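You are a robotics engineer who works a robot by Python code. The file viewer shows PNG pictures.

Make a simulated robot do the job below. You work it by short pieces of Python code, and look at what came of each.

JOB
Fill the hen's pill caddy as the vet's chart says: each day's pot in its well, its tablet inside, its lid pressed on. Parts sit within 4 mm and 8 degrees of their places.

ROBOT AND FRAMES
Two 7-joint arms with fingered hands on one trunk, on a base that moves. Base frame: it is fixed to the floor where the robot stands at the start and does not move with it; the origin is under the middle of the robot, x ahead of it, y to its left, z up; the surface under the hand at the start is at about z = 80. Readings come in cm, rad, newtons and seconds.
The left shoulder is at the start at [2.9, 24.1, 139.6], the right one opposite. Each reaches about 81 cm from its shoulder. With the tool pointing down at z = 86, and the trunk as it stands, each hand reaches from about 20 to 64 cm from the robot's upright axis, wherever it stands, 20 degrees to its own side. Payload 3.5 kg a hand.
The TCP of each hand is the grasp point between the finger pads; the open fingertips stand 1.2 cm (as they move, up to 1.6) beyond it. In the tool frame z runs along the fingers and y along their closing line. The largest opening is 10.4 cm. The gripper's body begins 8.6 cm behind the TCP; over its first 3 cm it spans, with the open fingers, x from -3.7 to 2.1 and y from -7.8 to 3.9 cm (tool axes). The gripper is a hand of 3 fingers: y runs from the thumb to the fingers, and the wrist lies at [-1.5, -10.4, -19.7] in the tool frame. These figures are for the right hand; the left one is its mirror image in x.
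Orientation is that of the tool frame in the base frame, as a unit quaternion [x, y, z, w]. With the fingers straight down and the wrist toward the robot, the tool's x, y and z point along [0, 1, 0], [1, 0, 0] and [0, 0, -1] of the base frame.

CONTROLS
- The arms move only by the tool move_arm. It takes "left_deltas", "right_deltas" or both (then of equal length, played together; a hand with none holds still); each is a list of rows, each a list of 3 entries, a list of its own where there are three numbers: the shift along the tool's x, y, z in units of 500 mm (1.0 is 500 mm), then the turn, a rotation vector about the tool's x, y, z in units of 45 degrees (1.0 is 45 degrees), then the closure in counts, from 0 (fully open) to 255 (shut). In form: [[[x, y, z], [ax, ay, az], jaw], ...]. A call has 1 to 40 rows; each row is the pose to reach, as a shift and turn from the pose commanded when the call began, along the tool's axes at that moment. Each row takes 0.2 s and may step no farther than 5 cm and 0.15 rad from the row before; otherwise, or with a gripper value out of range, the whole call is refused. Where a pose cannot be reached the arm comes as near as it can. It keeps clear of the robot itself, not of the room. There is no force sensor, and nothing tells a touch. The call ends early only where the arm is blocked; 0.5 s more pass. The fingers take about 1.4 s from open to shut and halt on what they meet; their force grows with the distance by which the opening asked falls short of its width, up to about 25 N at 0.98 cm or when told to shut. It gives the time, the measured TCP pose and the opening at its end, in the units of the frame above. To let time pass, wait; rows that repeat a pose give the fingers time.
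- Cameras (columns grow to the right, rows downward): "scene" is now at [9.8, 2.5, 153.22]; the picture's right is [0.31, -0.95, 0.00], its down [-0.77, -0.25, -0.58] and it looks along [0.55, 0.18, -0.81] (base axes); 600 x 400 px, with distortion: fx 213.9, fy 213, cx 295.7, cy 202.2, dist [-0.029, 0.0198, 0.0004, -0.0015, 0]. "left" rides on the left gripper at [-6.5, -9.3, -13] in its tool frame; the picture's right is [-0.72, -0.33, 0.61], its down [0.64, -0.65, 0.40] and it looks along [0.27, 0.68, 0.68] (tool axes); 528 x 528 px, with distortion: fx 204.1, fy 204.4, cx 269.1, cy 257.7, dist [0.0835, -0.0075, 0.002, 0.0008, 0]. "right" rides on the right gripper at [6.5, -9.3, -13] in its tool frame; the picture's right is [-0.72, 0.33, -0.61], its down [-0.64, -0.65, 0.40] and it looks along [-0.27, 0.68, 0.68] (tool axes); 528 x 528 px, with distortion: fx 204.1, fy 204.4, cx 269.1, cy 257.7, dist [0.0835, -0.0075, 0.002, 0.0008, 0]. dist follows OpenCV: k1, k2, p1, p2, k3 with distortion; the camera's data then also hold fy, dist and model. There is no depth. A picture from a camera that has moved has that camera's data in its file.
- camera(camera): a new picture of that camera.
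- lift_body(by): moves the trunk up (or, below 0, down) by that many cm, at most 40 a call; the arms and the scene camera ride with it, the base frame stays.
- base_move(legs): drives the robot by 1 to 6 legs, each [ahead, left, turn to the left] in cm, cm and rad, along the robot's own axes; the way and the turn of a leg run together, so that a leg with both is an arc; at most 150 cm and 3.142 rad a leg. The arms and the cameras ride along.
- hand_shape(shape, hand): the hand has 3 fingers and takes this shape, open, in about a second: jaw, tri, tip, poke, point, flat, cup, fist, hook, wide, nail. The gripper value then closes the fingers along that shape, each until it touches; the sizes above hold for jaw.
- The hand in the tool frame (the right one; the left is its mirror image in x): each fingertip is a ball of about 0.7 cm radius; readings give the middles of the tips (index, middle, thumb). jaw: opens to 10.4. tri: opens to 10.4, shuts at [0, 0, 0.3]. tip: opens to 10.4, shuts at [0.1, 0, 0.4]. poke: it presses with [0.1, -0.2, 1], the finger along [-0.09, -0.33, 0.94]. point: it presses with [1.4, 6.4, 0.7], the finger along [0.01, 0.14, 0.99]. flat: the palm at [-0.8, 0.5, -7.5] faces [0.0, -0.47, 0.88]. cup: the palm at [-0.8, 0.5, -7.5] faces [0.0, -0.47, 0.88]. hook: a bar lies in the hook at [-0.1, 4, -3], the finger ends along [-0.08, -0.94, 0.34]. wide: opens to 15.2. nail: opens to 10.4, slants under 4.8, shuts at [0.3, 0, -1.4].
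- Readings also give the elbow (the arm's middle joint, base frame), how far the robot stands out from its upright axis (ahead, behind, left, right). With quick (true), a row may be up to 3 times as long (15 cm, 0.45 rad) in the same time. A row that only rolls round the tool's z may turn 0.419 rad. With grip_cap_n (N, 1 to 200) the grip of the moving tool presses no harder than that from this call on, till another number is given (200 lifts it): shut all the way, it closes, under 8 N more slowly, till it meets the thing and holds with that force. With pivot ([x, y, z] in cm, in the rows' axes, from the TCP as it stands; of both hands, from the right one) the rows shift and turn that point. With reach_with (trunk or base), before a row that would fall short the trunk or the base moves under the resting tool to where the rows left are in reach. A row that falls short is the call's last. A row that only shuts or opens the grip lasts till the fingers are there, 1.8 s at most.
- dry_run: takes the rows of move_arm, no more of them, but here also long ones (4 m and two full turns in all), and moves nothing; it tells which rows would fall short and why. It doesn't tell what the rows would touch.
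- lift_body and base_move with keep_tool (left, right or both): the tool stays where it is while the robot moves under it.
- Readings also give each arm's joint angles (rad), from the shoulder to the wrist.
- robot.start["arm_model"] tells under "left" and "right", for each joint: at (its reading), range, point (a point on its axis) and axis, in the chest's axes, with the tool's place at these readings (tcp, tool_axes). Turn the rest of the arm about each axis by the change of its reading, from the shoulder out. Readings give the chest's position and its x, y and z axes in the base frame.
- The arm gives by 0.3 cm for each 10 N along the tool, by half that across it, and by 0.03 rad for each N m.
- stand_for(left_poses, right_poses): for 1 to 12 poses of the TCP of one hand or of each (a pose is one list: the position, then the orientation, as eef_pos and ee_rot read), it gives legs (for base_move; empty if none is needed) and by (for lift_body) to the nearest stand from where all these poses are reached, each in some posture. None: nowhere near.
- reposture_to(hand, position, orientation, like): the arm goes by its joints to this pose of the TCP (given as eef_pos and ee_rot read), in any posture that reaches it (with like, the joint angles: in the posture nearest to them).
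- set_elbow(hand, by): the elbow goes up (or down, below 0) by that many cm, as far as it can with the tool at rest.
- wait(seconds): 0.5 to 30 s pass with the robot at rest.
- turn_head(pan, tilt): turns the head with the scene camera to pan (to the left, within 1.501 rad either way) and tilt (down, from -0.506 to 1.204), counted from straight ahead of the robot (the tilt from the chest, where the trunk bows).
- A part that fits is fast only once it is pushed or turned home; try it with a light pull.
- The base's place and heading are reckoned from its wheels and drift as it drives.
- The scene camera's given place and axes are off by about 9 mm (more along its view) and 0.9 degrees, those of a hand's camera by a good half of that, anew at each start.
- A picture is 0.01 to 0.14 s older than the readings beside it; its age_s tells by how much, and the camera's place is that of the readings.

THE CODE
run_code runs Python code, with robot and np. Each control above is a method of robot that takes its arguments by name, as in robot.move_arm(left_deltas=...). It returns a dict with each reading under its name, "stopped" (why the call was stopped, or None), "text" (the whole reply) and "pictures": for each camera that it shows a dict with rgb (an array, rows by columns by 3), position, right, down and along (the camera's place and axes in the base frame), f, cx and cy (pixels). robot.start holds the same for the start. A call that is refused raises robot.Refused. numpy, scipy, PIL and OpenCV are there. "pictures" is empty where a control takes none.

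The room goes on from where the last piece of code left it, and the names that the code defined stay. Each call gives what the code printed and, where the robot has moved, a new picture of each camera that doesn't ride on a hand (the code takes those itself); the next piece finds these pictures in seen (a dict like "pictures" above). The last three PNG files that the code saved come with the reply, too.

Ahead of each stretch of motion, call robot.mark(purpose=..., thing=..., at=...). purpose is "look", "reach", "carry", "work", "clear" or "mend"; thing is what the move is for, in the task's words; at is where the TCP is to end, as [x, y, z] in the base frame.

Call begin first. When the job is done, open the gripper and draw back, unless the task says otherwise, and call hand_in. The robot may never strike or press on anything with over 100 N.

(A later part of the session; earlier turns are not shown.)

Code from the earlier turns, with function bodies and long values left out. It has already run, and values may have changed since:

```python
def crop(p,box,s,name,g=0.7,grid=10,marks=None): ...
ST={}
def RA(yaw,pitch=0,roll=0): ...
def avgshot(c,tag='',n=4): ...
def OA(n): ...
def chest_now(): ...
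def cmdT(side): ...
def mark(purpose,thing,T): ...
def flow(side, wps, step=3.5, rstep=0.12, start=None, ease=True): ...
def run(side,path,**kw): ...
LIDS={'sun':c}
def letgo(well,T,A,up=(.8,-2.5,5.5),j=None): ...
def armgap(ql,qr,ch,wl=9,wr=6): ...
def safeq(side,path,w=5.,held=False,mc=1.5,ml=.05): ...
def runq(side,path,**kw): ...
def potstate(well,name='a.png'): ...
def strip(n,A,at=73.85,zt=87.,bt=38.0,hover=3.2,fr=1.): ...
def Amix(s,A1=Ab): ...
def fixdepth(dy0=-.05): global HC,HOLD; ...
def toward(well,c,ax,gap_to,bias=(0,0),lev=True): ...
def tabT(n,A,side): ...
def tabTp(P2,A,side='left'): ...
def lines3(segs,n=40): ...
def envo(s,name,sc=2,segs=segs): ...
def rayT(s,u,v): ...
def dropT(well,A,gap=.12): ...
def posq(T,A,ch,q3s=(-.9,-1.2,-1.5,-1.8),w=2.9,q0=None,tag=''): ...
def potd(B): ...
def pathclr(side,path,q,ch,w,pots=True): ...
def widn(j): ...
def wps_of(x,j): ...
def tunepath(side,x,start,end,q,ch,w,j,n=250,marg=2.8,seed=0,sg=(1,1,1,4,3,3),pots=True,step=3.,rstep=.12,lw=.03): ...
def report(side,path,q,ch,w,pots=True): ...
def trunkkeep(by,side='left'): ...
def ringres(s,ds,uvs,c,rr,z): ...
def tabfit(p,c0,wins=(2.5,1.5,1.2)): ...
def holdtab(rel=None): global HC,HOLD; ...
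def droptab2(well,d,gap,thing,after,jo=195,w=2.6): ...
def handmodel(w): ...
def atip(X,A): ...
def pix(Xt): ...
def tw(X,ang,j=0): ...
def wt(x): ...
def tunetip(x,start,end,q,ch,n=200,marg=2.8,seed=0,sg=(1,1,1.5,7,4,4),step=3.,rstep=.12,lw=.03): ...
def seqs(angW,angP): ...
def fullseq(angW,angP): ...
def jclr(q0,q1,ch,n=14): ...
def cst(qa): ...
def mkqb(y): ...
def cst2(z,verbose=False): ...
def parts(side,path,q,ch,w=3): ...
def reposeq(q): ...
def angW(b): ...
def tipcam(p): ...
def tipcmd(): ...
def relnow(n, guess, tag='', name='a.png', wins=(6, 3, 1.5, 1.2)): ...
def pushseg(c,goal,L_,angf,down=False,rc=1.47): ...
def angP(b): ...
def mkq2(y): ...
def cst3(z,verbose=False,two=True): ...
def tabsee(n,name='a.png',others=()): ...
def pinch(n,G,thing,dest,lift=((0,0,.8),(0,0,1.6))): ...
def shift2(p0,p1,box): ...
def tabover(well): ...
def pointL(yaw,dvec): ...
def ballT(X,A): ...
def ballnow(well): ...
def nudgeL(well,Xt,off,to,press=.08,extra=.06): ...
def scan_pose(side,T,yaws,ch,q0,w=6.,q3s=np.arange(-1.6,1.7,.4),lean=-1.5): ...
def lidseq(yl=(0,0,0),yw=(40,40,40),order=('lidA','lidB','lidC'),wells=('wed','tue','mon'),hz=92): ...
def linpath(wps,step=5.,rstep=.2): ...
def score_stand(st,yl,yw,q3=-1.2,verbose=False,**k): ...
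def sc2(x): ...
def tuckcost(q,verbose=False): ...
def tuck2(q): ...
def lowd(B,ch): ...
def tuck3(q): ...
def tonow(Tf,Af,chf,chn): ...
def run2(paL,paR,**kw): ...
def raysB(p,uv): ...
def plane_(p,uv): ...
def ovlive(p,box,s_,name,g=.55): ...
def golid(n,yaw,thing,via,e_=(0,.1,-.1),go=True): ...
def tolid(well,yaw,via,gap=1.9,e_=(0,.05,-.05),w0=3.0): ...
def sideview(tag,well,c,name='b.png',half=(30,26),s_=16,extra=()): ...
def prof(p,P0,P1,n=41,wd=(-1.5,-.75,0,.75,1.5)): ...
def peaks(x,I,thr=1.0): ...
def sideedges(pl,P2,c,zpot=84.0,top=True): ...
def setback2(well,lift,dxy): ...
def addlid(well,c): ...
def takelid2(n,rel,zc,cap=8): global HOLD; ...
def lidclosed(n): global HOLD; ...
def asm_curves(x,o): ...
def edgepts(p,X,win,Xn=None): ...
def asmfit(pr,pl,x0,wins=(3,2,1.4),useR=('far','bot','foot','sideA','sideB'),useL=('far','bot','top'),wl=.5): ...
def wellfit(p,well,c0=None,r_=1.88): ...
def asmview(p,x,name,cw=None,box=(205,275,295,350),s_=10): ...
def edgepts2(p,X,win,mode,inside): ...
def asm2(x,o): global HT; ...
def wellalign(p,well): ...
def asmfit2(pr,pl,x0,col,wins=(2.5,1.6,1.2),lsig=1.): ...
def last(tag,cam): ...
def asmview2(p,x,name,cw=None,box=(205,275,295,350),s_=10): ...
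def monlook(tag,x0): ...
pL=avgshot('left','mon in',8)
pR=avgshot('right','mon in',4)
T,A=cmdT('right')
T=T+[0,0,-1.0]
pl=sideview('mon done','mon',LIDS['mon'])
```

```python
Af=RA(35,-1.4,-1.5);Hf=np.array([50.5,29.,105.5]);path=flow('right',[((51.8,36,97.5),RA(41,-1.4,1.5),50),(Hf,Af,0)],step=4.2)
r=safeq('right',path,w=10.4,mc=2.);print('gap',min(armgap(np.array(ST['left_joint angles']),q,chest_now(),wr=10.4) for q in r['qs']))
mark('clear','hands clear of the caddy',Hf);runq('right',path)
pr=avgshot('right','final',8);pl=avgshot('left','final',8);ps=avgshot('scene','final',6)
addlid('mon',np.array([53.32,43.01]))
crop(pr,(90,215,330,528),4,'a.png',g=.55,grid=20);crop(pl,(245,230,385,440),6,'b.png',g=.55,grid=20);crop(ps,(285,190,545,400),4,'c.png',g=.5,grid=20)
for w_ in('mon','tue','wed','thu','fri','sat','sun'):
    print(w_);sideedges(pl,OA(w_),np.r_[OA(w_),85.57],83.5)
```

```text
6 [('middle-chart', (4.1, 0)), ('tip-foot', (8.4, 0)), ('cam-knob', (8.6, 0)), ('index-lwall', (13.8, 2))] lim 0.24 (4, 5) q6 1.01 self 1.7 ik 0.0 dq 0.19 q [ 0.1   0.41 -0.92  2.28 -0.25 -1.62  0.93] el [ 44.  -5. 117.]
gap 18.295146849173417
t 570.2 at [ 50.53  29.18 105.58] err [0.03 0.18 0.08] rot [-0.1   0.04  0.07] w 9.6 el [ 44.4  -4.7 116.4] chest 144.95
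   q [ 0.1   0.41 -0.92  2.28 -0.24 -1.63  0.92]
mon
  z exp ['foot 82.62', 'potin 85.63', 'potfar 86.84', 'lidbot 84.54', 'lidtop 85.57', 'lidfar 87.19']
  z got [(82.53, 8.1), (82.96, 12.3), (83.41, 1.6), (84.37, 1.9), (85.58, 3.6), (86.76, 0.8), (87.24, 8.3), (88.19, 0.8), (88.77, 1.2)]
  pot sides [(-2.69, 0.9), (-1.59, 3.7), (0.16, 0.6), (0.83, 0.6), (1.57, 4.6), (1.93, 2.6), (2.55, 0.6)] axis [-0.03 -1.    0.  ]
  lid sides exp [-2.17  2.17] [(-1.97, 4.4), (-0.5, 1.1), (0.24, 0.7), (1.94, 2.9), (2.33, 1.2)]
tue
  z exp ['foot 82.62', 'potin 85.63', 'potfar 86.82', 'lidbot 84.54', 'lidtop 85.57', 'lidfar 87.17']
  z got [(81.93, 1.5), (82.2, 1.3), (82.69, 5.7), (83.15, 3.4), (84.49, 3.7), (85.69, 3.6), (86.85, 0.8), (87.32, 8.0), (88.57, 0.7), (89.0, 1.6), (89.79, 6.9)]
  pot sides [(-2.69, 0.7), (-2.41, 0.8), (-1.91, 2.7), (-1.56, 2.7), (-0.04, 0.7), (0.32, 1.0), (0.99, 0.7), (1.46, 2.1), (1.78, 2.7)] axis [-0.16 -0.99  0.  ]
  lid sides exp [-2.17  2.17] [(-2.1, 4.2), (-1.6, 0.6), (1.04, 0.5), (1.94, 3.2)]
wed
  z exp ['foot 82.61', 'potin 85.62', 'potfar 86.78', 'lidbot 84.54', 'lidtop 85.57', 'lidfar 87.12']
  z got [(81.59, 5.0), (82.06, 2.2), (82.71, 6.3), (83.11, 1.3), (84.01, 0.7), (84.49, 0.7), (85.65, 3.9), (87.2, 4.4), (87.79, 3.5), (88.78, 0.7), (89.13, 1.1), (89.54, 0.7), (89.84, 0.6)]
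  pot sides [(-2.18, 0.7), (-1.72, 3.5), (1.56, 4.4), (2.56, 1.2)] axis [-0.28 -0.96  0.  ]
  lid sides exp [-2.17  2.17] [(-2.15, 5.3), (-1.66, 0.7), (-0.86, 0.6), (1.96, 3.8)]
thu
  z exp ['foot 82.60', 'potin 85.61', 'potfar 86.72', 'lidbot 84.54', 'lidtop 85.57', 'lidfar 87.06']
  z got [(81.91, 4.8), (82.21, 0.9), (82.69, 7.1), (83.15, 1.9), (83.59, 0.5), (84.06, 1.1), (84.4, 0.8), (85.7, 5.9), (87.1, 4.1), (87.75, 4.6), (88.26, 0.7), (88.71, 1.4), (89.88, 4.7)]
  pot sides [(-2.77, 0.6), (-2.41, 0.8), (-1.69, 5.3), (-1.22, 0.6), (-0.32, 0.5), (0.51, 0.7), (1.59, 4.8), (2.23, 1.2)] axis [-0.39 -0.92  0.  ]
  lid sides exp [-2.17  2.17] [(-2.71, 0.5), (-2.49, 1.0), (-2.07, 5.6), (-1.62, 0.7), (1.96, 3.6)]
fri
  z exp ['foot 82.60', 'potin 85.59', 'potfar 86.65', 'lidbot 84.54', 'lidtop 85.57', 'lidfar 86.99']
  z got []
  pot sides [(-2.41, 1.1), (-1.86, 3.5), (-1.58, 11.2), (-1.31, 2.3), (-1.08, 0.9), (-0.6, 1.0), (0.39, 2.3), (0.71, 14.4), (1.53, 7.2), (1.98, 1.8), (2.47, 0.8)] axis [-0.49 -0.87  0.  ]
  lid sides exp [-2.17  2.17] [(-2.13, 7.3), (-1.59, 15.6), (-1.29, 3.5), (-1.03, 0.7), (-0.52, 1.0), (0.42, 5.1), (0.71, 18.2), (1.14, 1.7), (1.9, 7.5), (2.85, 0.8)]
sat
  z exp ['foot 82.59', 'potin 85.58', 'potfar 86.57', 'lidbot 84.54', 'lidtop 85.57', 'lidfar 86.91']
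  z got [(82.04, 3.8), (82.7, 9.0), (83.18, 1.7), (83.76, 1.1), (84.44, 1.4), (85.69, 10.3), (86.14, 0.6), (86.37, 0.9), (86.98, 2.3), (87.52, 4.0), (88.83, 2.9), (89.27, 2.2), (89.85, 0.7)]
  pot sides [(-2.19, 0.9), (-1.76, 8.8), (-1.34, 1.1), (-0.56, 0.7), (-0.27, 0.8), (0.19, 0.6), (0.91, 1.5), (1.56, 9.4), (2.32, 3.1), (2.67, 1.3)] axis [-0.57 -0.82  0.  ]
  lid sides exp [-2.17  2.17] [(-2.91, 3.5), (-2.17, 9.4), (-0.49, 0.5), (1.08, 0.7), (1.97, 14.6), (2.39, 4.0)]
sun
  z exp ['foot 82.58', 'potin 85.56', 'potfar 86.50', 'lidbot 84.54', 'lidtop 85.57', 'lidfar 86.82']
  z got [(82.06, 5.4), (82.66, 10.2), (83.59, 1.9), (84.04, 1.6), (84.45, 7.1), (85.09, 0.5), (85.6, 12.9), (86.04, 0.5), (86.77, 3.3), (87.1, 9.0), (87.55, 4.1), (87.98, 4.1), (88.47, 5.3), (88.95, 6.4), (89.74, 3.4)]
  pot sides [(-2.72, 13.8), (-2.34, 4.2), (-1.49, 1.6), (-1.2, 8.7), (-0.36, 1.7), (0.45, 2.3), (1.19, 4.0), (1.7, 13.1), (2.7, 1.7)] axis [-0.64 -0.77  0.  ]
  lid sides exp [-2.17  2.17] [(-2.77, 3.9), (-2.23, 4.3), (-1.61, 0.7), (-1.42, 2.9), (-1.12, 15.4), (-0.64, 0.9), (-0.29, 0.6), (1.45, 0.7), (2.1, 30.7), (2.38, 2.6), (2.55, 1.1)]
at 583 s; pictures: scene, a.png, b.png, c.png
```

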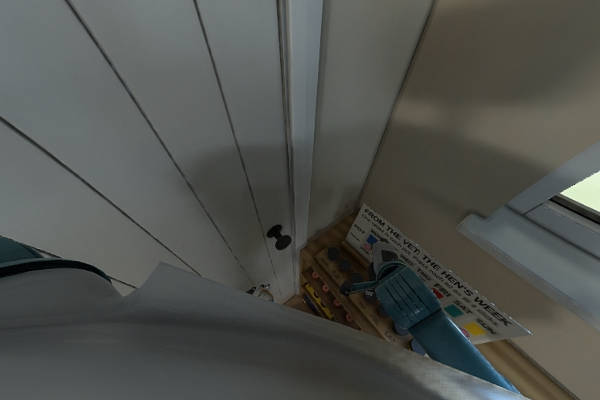

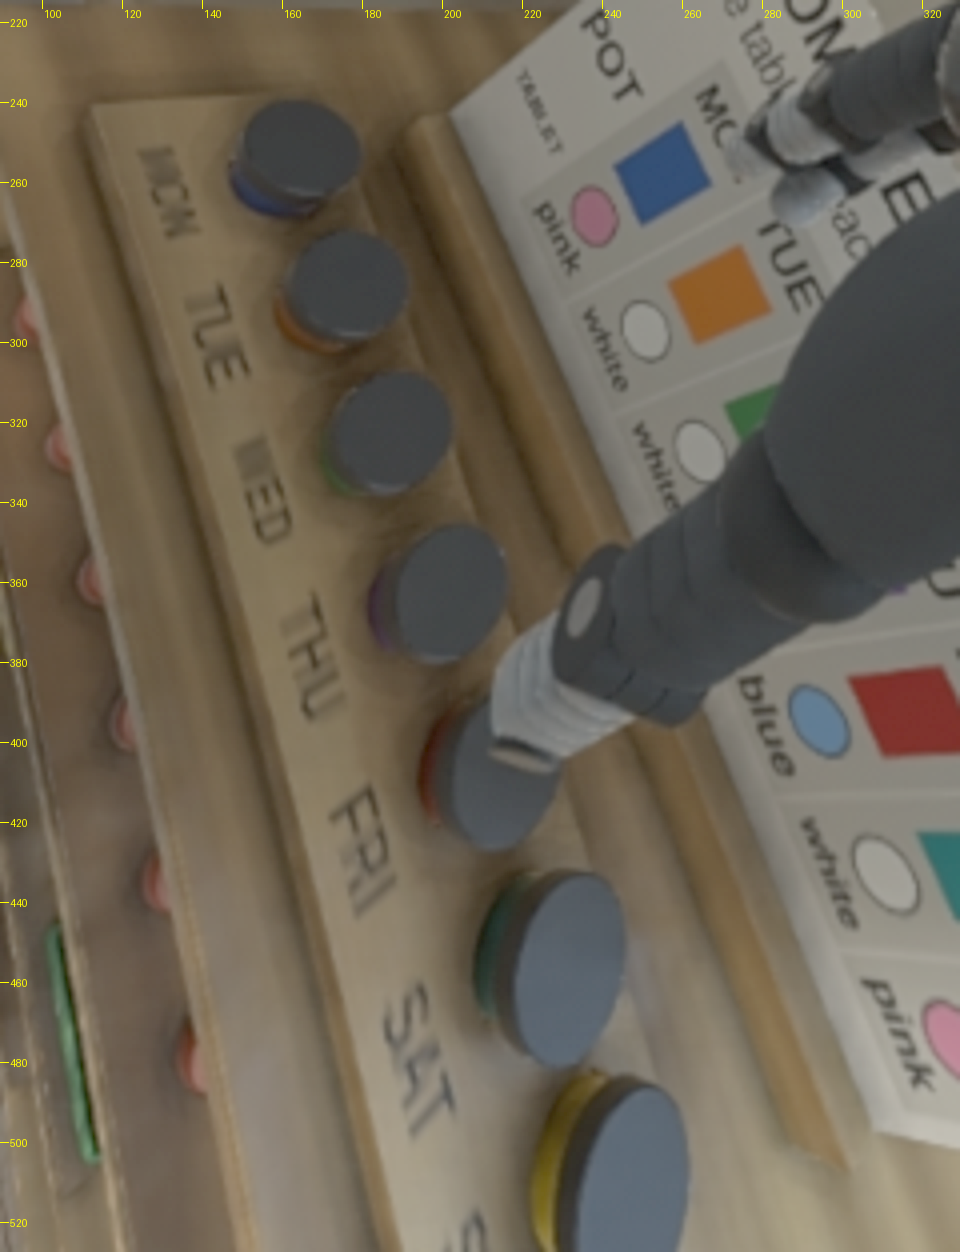

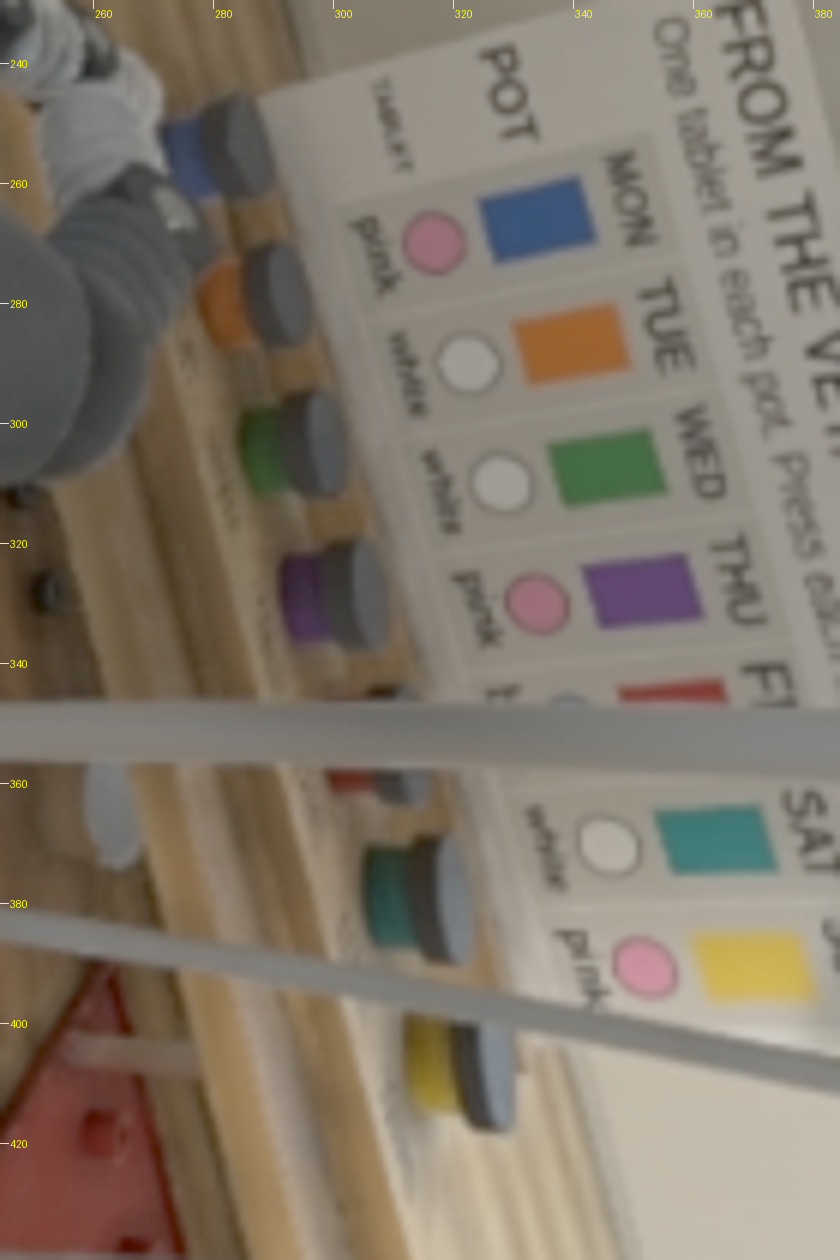

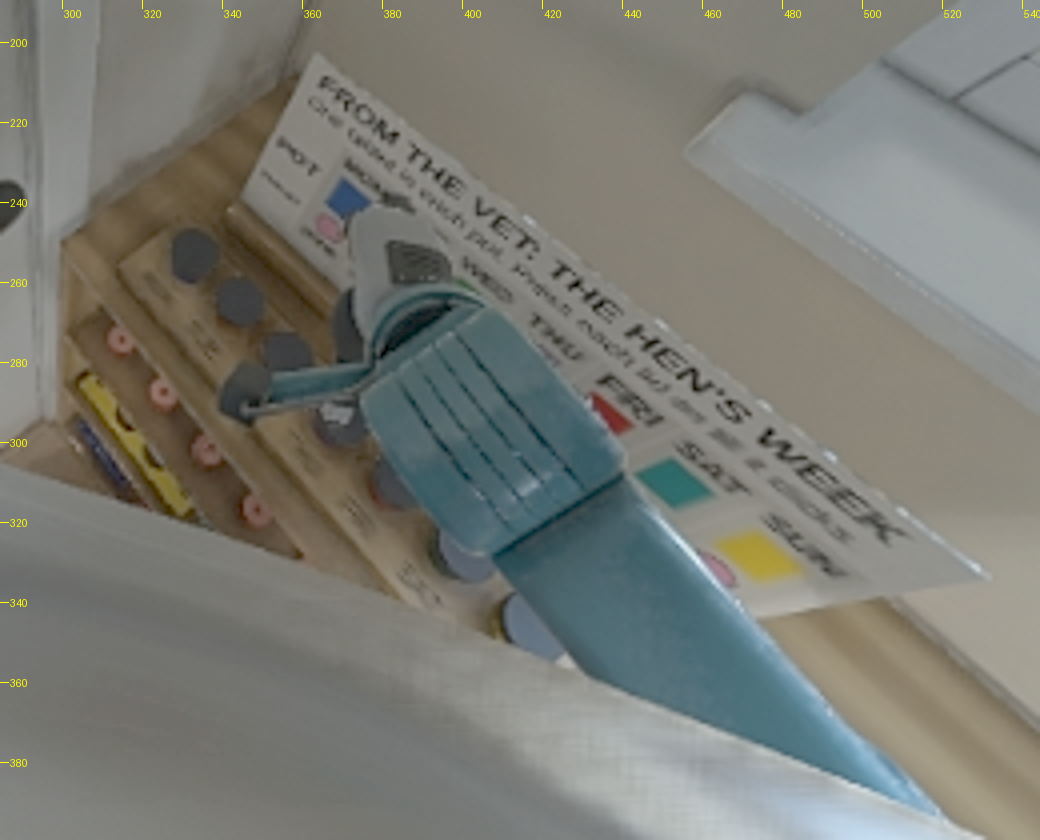

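Request:
hand_in()

```text
Handed in.
```

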